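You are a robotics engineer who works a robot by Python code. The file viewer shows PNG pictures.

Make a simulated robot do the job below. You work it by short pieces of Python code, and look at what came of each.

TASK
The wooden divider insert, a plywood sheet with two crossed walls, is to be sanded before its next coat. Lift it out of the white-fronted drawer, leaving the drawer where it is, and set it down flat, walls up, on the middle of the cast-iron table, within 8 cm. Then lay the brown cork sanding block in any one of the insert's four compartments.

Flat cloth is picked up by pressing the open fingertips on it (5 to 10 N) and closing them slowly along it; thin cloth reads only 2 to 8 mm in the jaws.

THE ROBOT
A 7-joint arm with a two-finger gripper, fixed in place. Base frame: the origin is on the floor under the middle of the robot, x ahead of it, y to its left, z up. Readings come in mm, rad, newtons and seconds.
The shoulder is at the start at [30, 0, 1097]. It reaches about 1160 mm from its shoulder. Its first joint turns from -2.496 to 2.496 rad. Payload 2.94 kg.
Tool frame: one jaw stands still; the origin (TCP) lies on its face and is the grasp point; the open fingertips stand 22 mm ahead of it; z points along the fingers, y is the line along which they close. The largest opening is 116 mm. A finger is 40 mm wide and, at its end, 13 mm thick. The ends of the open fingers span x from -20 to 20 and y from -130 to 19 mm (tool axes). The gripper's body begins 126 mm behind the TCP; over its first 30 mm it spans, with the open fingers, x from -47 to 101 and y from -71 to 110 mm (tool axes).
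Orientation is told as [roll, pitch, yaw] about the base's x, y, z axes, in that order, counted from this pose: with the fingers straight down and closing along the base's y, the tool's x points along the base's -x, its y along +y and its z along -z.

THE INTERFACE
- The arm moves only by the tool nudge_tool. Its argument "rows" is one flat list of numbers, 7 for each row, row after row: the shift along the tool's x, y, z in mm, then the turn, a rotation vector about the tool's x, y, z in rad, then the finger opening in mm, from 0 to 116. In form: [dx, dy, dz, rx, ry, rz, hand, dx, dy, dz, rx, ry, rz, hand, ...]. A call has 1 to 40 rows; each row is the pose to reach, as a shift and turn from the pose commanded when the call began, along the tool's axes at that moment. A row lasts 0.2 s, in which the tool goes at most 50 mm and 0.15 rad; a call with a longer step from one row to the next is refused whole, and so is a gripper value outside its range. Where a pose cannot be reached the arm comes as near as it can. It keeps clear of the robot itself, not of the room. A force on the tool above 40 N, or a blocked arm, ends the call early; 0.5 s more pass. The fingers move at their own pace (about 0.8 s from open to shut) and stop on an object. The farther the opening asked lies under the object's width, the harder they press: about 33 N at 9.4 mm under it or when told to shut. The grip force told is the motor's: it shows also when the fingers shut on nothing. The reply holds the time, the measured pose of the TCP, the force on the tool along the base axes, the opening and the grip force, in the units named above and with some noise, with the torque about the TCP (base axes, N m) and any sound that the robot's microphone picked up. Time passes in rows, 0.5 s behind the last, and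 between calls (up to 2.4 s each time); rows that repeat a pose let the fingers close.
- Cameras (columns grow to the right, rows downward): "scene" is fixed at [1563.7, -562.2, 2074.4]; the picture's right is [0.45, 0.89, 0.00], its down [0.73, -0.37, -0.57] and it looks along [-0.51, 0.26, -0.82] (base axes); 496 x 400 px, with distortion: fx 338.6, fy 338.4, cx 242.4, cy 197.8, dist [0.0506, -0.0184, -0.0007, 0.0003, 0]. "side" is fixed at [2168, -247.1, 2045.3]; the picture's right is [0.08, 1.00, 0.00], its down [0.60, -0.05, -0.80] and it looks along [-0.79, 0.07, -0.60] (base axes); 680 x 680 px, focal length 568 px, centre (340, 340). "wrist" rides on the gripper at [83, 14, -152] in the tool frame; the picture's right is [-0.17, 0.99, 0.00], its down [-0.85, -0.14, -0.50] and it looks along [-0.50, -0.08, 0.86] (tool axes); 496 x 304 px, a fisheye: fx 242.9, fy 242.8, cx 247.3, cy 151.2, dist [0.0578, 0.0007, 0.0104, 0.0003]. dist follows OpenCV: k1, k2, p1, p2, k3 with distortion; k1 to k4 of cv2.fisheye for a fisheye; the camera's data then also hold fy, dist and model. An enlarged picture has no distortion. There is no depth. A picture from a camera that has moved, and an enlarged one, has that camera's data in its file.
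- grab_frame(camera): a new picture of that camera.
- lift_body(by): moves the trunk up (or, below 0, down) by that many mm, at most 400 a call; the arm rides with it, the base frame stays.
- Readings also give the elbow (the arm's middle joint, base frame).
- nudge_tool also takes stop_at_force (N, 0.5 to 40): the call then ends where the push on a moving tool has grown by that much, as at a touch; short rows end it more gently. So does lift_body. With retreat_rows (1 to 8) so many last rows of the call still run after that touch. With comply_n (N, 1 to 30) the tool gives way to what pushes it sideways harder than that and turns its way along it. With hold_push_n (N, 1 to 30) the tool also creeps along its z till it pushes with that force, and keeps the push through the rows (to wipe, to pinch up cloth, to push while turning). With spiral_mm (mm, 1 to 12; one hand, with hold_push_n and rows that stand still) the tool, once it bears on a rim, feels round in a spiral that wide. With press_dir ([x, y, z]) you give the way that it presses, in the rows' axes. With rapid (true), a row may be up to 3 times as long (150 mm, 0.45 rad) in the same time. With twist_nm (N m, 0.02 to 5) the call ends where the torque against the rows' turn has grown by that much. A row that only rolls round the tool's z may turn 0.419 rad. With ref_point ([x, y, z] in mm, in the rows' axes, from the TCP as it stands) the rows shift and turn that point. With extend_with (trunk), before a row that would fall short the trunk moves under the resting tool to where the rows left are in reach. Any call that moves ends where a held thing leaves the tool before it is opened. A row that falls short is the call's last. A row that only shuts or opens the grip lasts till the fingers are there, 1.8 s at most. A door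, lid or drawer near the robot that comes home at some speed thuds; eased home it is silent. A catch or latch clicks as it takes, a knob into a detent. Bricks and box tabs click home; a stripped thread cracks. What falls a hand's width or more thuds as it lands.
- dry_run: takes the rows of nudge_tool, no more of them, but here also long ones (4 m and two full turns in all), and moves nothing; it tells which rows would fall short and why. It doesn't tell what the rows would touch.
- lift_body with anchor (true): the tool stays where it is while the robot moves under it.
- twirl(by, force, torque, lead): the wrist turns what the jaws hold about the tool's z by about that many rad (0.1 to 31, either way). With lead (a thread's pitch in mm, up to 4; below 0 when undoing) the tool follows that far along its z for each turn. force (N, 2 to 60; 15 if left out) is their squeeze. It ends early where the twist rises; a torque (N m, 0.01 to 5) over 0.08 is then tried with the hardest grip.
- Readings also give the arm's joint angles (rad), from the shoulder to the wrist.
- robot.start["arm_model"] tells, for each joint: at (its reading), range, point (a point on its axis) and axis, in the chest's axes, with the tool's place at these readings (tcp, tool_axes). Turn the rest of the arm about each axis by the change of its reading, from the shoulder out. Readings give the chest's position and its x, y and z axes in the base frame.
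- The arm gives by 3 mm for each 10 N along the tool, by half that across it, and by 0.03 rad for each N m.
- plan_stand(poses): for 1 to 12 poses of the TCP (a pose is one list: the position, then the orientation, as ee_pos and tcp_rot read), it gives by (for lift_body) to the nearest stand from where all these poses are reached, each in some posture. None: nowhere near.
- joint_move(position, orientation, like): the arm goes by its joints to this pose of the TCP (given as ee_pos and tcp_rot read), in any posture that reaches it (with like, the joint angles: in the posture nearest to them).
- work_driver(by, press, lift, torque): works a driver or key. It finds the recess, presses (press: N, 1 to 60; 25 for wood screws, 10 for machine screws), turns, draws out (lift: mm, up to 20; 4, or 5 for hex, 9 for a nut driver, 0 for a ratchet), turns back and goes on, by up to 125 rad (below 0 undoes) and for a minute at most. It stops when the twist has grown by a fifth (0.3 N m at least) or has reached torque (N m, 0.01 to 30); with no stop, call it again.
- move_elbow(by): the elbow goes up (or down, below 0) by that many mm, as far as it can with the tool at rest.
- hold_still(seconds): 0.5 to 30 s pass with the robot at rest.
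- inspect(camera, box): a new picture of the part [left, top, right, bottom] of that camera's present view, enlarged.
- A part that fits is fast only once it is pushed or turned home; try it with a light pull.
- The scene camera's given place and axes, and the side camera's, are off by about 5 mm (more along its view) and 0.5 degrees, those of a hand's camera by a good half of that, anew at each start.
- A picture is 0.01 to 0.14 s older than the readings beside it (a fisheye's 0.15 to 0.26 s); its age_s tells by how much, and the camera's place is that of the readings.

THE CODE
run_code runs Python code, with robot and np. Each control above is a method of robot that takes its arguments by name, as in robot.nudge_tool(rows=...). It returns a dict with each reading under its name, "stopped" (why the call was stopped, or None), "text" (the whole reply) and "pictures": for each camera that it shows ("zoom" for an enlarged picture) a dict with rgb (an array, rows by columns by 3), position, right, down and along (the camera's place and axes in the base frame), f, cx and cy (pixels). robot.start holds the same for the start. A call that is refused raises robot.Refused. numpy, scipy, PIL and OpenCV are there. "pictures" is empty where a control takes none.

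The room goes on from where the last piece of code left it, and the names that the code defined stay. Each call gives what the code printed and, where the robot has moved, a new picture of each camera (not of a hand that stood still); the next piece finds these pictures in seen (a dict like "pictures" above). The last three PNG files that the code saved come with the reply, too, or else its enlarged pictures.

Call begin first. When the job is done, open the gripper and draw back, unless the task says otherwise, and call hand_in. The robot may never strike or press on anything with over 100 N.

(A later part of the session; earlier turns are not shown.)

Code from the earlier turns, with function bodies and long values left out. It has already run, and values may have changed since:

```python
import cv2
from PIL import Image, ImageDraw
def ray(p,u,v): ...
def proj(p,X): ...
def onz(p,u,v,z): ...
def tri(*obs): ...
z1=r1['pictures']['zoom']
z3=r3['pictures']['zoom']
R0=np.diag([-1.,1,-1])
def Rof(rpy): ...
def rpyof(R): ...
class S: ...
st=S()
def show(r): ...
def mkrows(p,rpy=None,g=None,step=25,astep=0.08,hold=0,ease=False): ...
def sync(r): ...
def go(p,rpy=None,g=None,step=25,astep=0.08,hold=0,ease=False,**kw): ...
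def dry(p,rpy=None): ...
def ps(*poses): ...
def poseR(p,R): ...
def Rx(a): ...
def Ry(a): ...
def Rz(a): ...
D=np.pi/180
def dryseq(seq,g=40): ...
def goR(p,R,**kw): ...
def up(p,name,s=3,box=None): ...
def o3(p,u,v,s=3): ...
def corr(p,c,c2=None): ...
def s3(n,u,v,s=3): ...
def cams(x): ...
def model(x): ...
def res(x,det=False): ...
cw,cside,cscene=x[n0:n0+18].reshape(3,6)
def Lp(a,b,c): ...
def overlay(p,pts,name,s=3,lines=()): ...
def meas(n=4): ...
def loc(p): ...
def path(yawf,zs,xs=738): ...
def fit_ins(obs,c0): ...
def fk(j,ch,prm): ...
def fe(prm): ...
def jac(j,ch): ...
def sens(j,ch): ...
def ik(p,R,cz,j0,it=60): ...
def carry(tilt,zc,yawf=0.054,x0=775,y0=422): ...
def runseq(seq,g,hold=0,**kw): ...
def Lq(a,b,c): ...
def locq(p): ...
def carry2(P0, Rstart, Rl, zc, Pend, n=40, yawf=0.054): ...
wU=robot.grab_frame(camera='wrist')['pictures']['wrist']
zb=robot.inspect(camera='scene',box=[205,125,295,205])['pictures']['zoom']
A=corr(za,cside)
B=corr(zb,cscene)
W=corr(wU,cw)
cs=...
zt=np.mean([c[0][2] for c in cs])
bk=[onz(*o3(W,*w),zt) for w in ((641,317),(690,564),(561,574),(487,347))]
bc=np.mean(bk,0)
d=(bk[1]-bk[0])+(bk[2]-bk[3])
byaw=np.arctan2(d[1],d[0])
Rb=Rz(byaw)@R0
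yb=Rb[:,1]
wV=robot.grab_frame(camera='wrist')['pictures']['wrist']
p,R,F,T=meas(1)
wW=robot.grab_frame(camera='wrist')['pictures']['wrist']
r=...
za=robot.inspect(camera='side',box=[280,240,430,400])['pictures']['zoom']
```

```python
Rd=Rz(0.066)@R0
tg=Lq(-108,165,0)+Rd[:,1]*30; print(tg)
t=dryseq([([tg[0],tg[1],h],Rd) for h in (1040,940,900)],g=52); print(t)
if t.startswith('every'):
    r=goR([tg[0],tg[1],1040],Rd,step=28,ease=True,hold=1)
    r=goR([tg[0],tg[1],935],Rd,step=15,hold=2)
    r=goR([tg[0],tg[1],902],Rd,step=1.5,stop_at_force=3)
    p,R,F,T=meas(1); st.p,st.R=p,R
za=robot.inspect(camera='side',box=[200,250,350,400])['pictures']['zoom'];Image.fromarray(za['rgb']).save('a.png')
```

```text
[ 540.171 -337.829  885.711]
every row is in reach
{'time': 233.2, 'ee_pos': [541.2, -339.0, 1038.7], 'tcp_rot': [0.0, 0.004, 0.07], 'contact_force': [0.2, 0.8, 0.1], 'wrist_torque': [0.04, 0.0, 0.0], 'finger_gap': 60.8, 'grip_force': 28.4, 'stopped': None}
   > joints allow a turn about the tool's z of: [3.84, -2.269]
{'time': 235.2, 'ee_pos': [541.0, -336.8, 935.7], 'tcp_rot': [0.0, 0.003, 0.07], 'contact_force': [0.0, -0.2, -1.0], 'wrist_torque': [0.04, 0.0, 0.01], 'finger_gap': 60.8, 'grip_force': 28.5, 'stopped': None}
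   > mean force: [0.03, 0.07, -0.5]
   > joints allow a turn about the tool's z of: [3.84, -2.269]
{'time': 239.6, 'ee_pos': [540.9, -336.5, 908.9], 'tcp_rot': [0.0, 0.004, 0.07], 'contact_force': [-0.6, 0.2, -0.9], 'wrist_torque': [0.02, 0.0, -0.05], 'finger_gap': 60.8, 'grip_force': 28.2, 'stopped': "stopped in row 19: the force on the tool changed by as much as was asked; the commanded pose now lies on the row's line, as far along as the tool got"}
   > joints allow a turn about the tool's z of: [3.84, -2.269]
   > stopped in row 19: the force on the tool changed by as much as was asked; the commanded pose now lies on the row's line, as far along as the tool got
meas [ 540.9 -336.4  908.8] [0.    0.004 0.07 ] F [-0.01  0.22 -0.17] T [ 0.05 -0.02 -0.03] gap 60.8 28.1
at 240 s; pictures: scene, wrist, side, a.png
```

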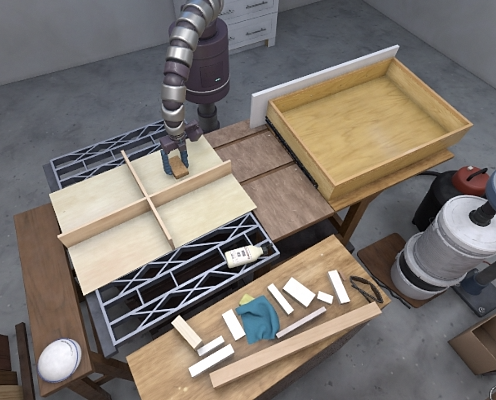

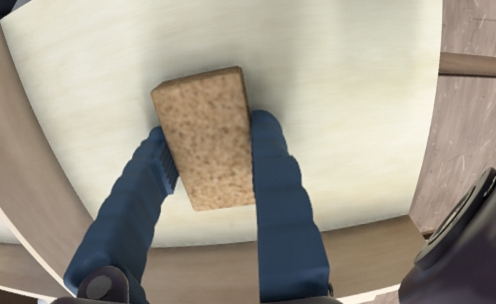

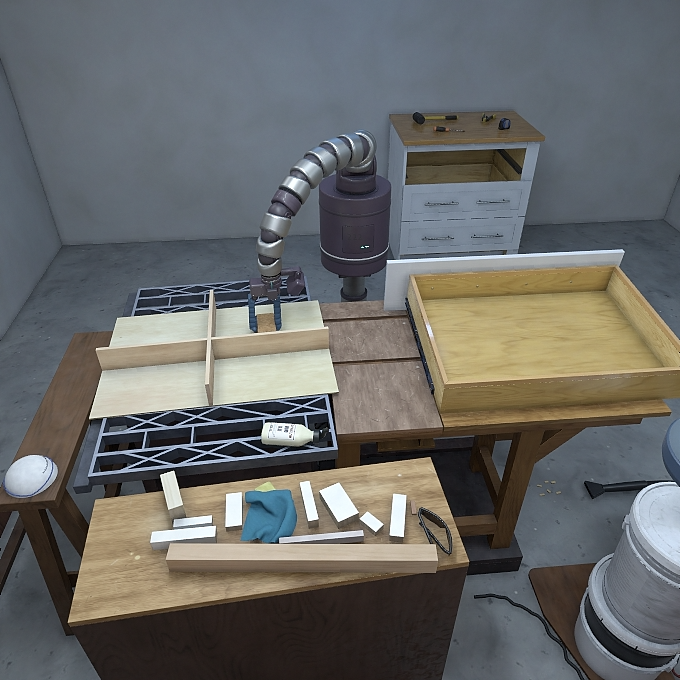

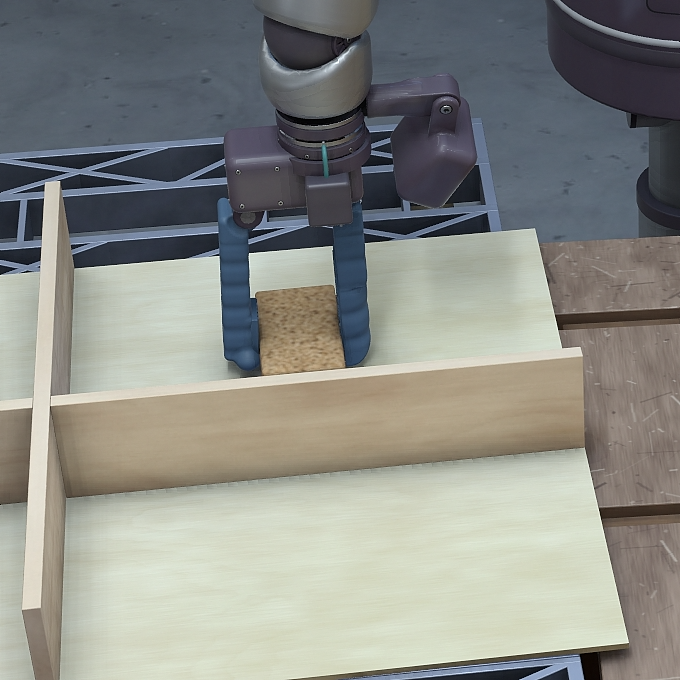

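```python
r=go(p,None,g=70,hold=2)
r=go(p+Rd[:,1]*8+[0,0,2],None,g=88,step=3,hold=1)
r=go(st.p+[0,0,60],None,step=8,hold=1,stop_at_force=4)
r=go([520,-300,1180],None,g=116,step=25,hold=3)
wX=robot.grab_frame(camera='wrist')['pictures']['wrist']; up(wX,'wX.png',2)
zb=robot.inspect(camera='scene',box=[40,100,300,360])['pictures']['zoom'];Image.fromarray(zb['rgb']).save('b.png')
za=robot.inspect(camera='side',box=[380,230,680,450])['pictures']['zoom']
zc=robot.inspect(camera='side',box=[60,250,360,510])['pictures']['zoom']
top=np.hstack([z1['rgb'],za['rgb']]);bot=np.hstack([z3['rgb'],zc['rgb']])
Image.fromarray(np.vstack([top,bot])).save('cmp.png')
# drawer shift between start and now, in pixels of the enlarged side view
g=lambda im,b:cv2.cvtColor(im[b[1]:b[3],b[0]:b[2]],cv2.COLOR_RGB2GRAY).astype(np.float32)
for nm,i0,i1,b in (('front L',z1,za,(5,150,75,280)),('front R',z1,za,(480,120,570,180)),('back L',z1,za,(110,440,220,515)),('bottle',z3,zc,(450,425,615,500))):
    print(nm,np.round(cv2.phaseCorrelate(g(i0['rgb'],b),g(i1['rgb'],b))[0],2))
```

```text
{'time': 241.0, 'ee_pos': [540.7, -336.4, 909.0], 'tcp_rot': [0.001, 0.004, 0.07], 'contact_force': [-0.5, 1.0, 0.1], 'wrist_torque': [0.01, 0.01, 0.02], 'finger_gap': 70.0, 'grip_force': 0.0, 'stopped': None}
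   > mean force: [0.12, -0.01, 0.28]
   > joints allow a turn about the tool's z of: [3.84, -2.269]
{'time': 241.9, 'ee_pos': [539.8, -328.2, 909.3], 'tcp_rot': [-0.002, -0.001, 0.07], 'contact_force': [0.6, -0.1, 0.5], 'wrist_torque': [0.0, -0.03, -0.04], 'finger_gap': 87.8, 'grip_force': 0.0, 'stopped': None}
   > joints allow a turn about the tool's z of: [3.84, -2.269]
{'time': 245.0, 'ee_pos': [539.4, -329.2, 970.6], 'tcp_rot': [0.0, 0.0, 0.07], 'contact_force': [-0.4, -0.1, -0.1], 'wrist_torque': [0.0, 0.02, 0.03], 'finger_gap': 87.8, 'grip_force': 0.0, 'stopped': None}
   > joints allow a turn about the tool's z of: [3.84, -2.269]
{'time': 247.5, 'ee_pos': [518.5, -302.1, 1179.7], 'tcp_rot': [0.0, 0.0, 0.07], 'contact_force': [0.4, -0.6, -0.4], 'wrist_torque': [0.01, -0.01, -0.01], 'finger_gap': 115.6, 'grip_force': 0.1, 'stopped': None}
   > mean force: [-0.24, 0.19, 0.58]
   > joints allow a turn about the tool's z of: [3.665, -2.443]
front L [-0.31  0.46]
front R [0.05 0.09]
back L [0.07 0.52]
bottle [-0.01  0.5 ]
at 248 s; pictures: scene, wrist, side, wX.png, b.png, cmp.png
```

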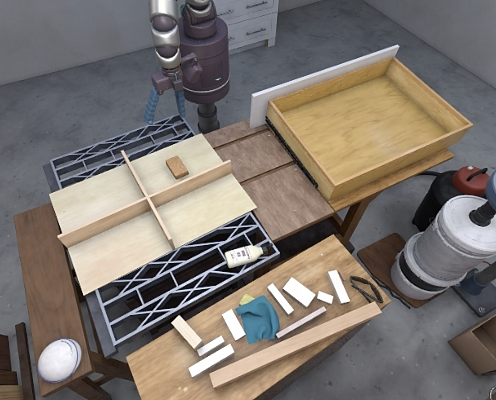

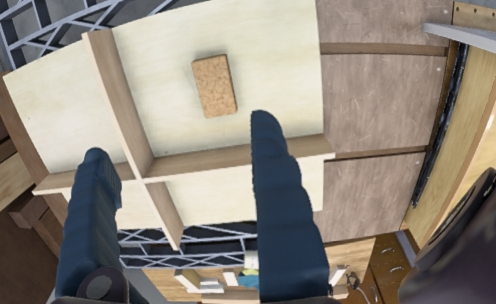

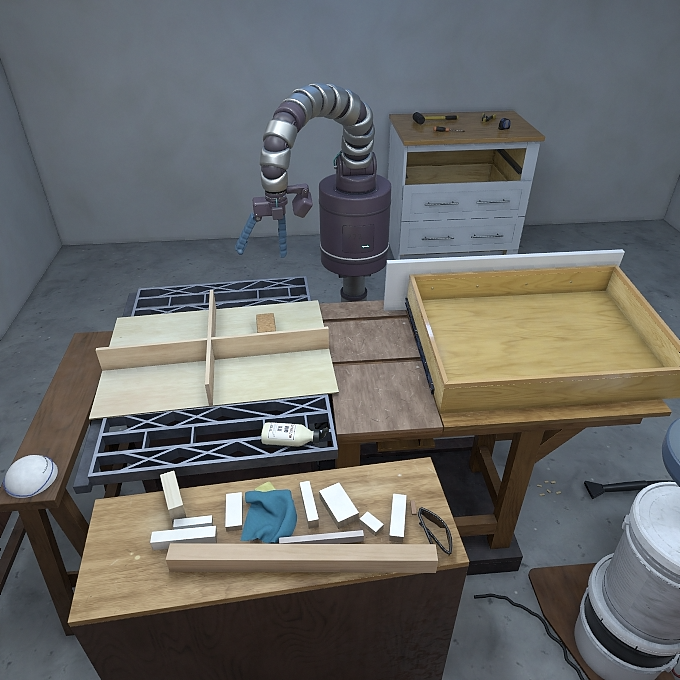

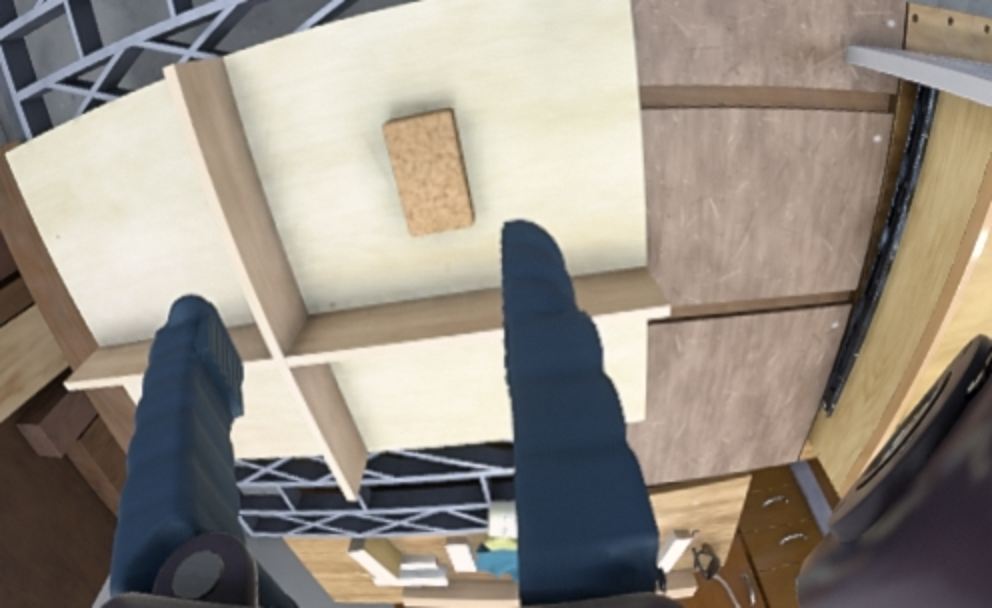

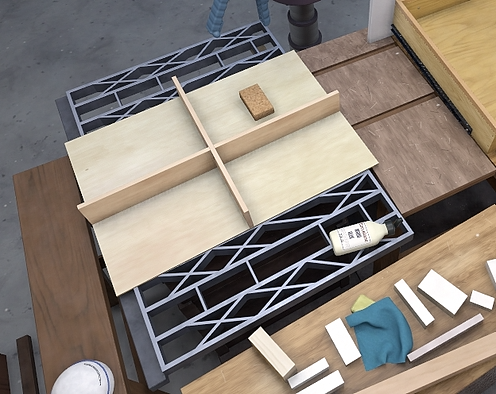

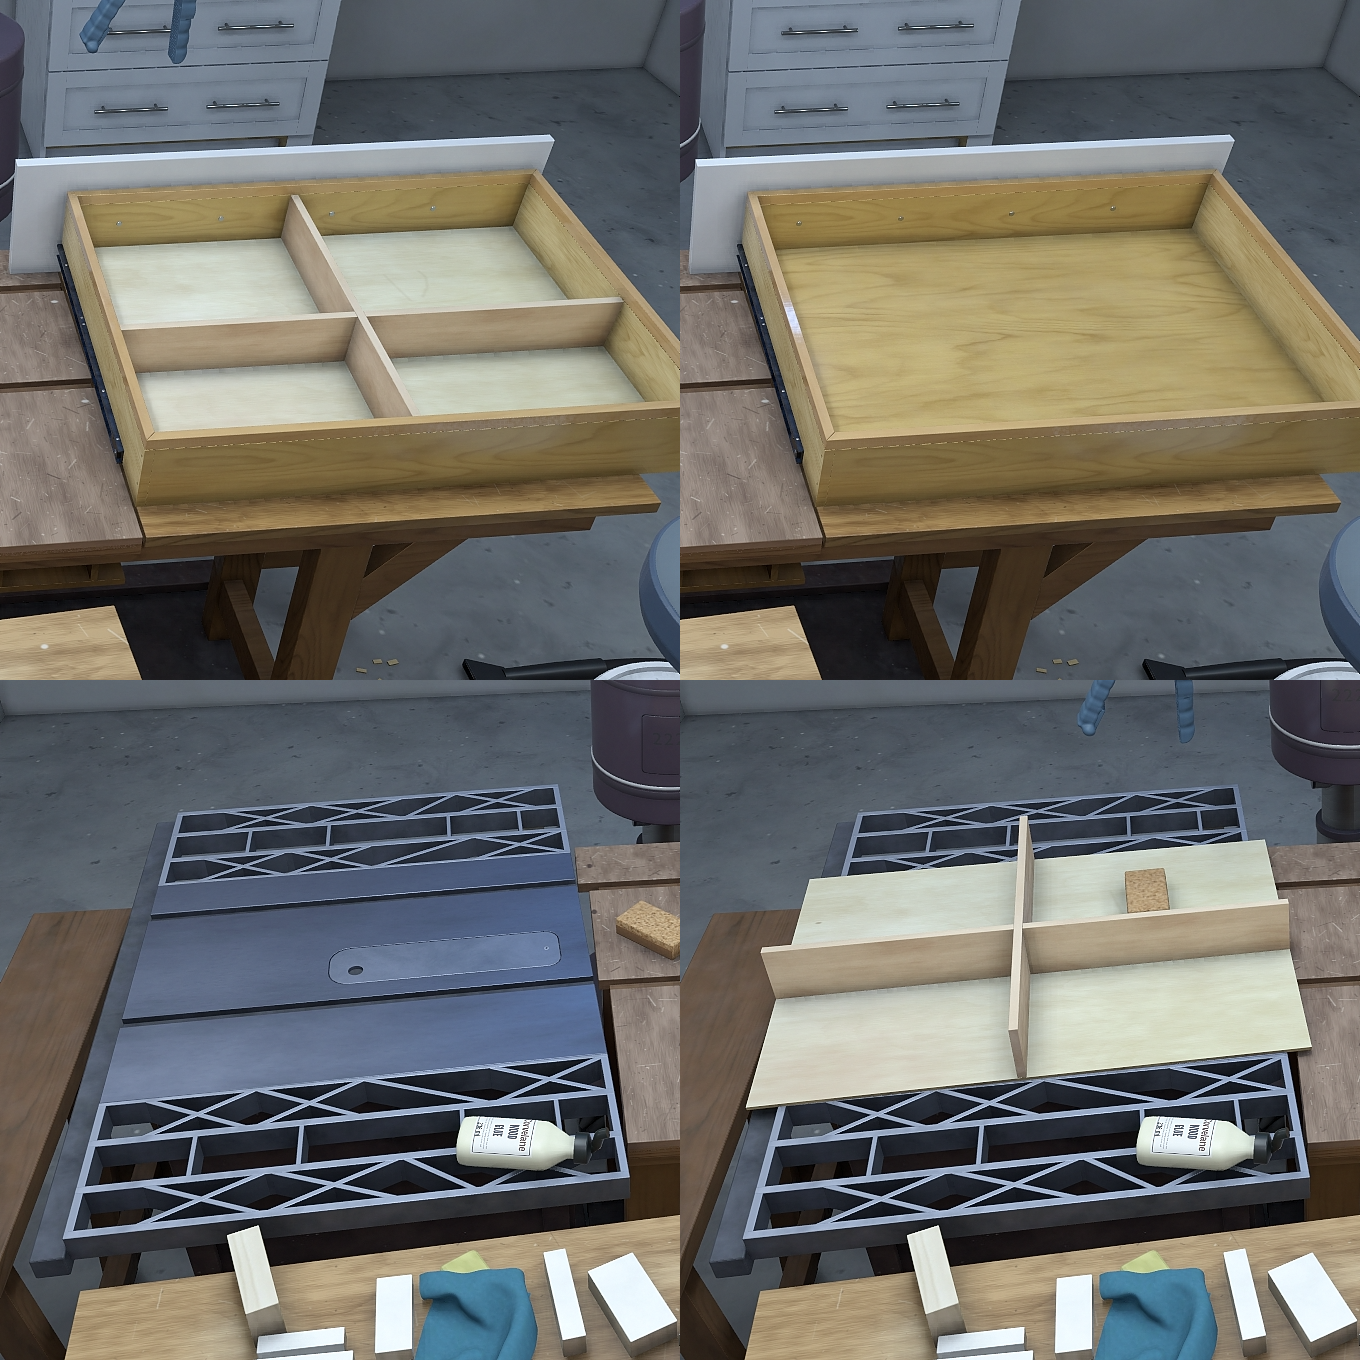

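Request:
hand_in()

```text
Handed in.
```

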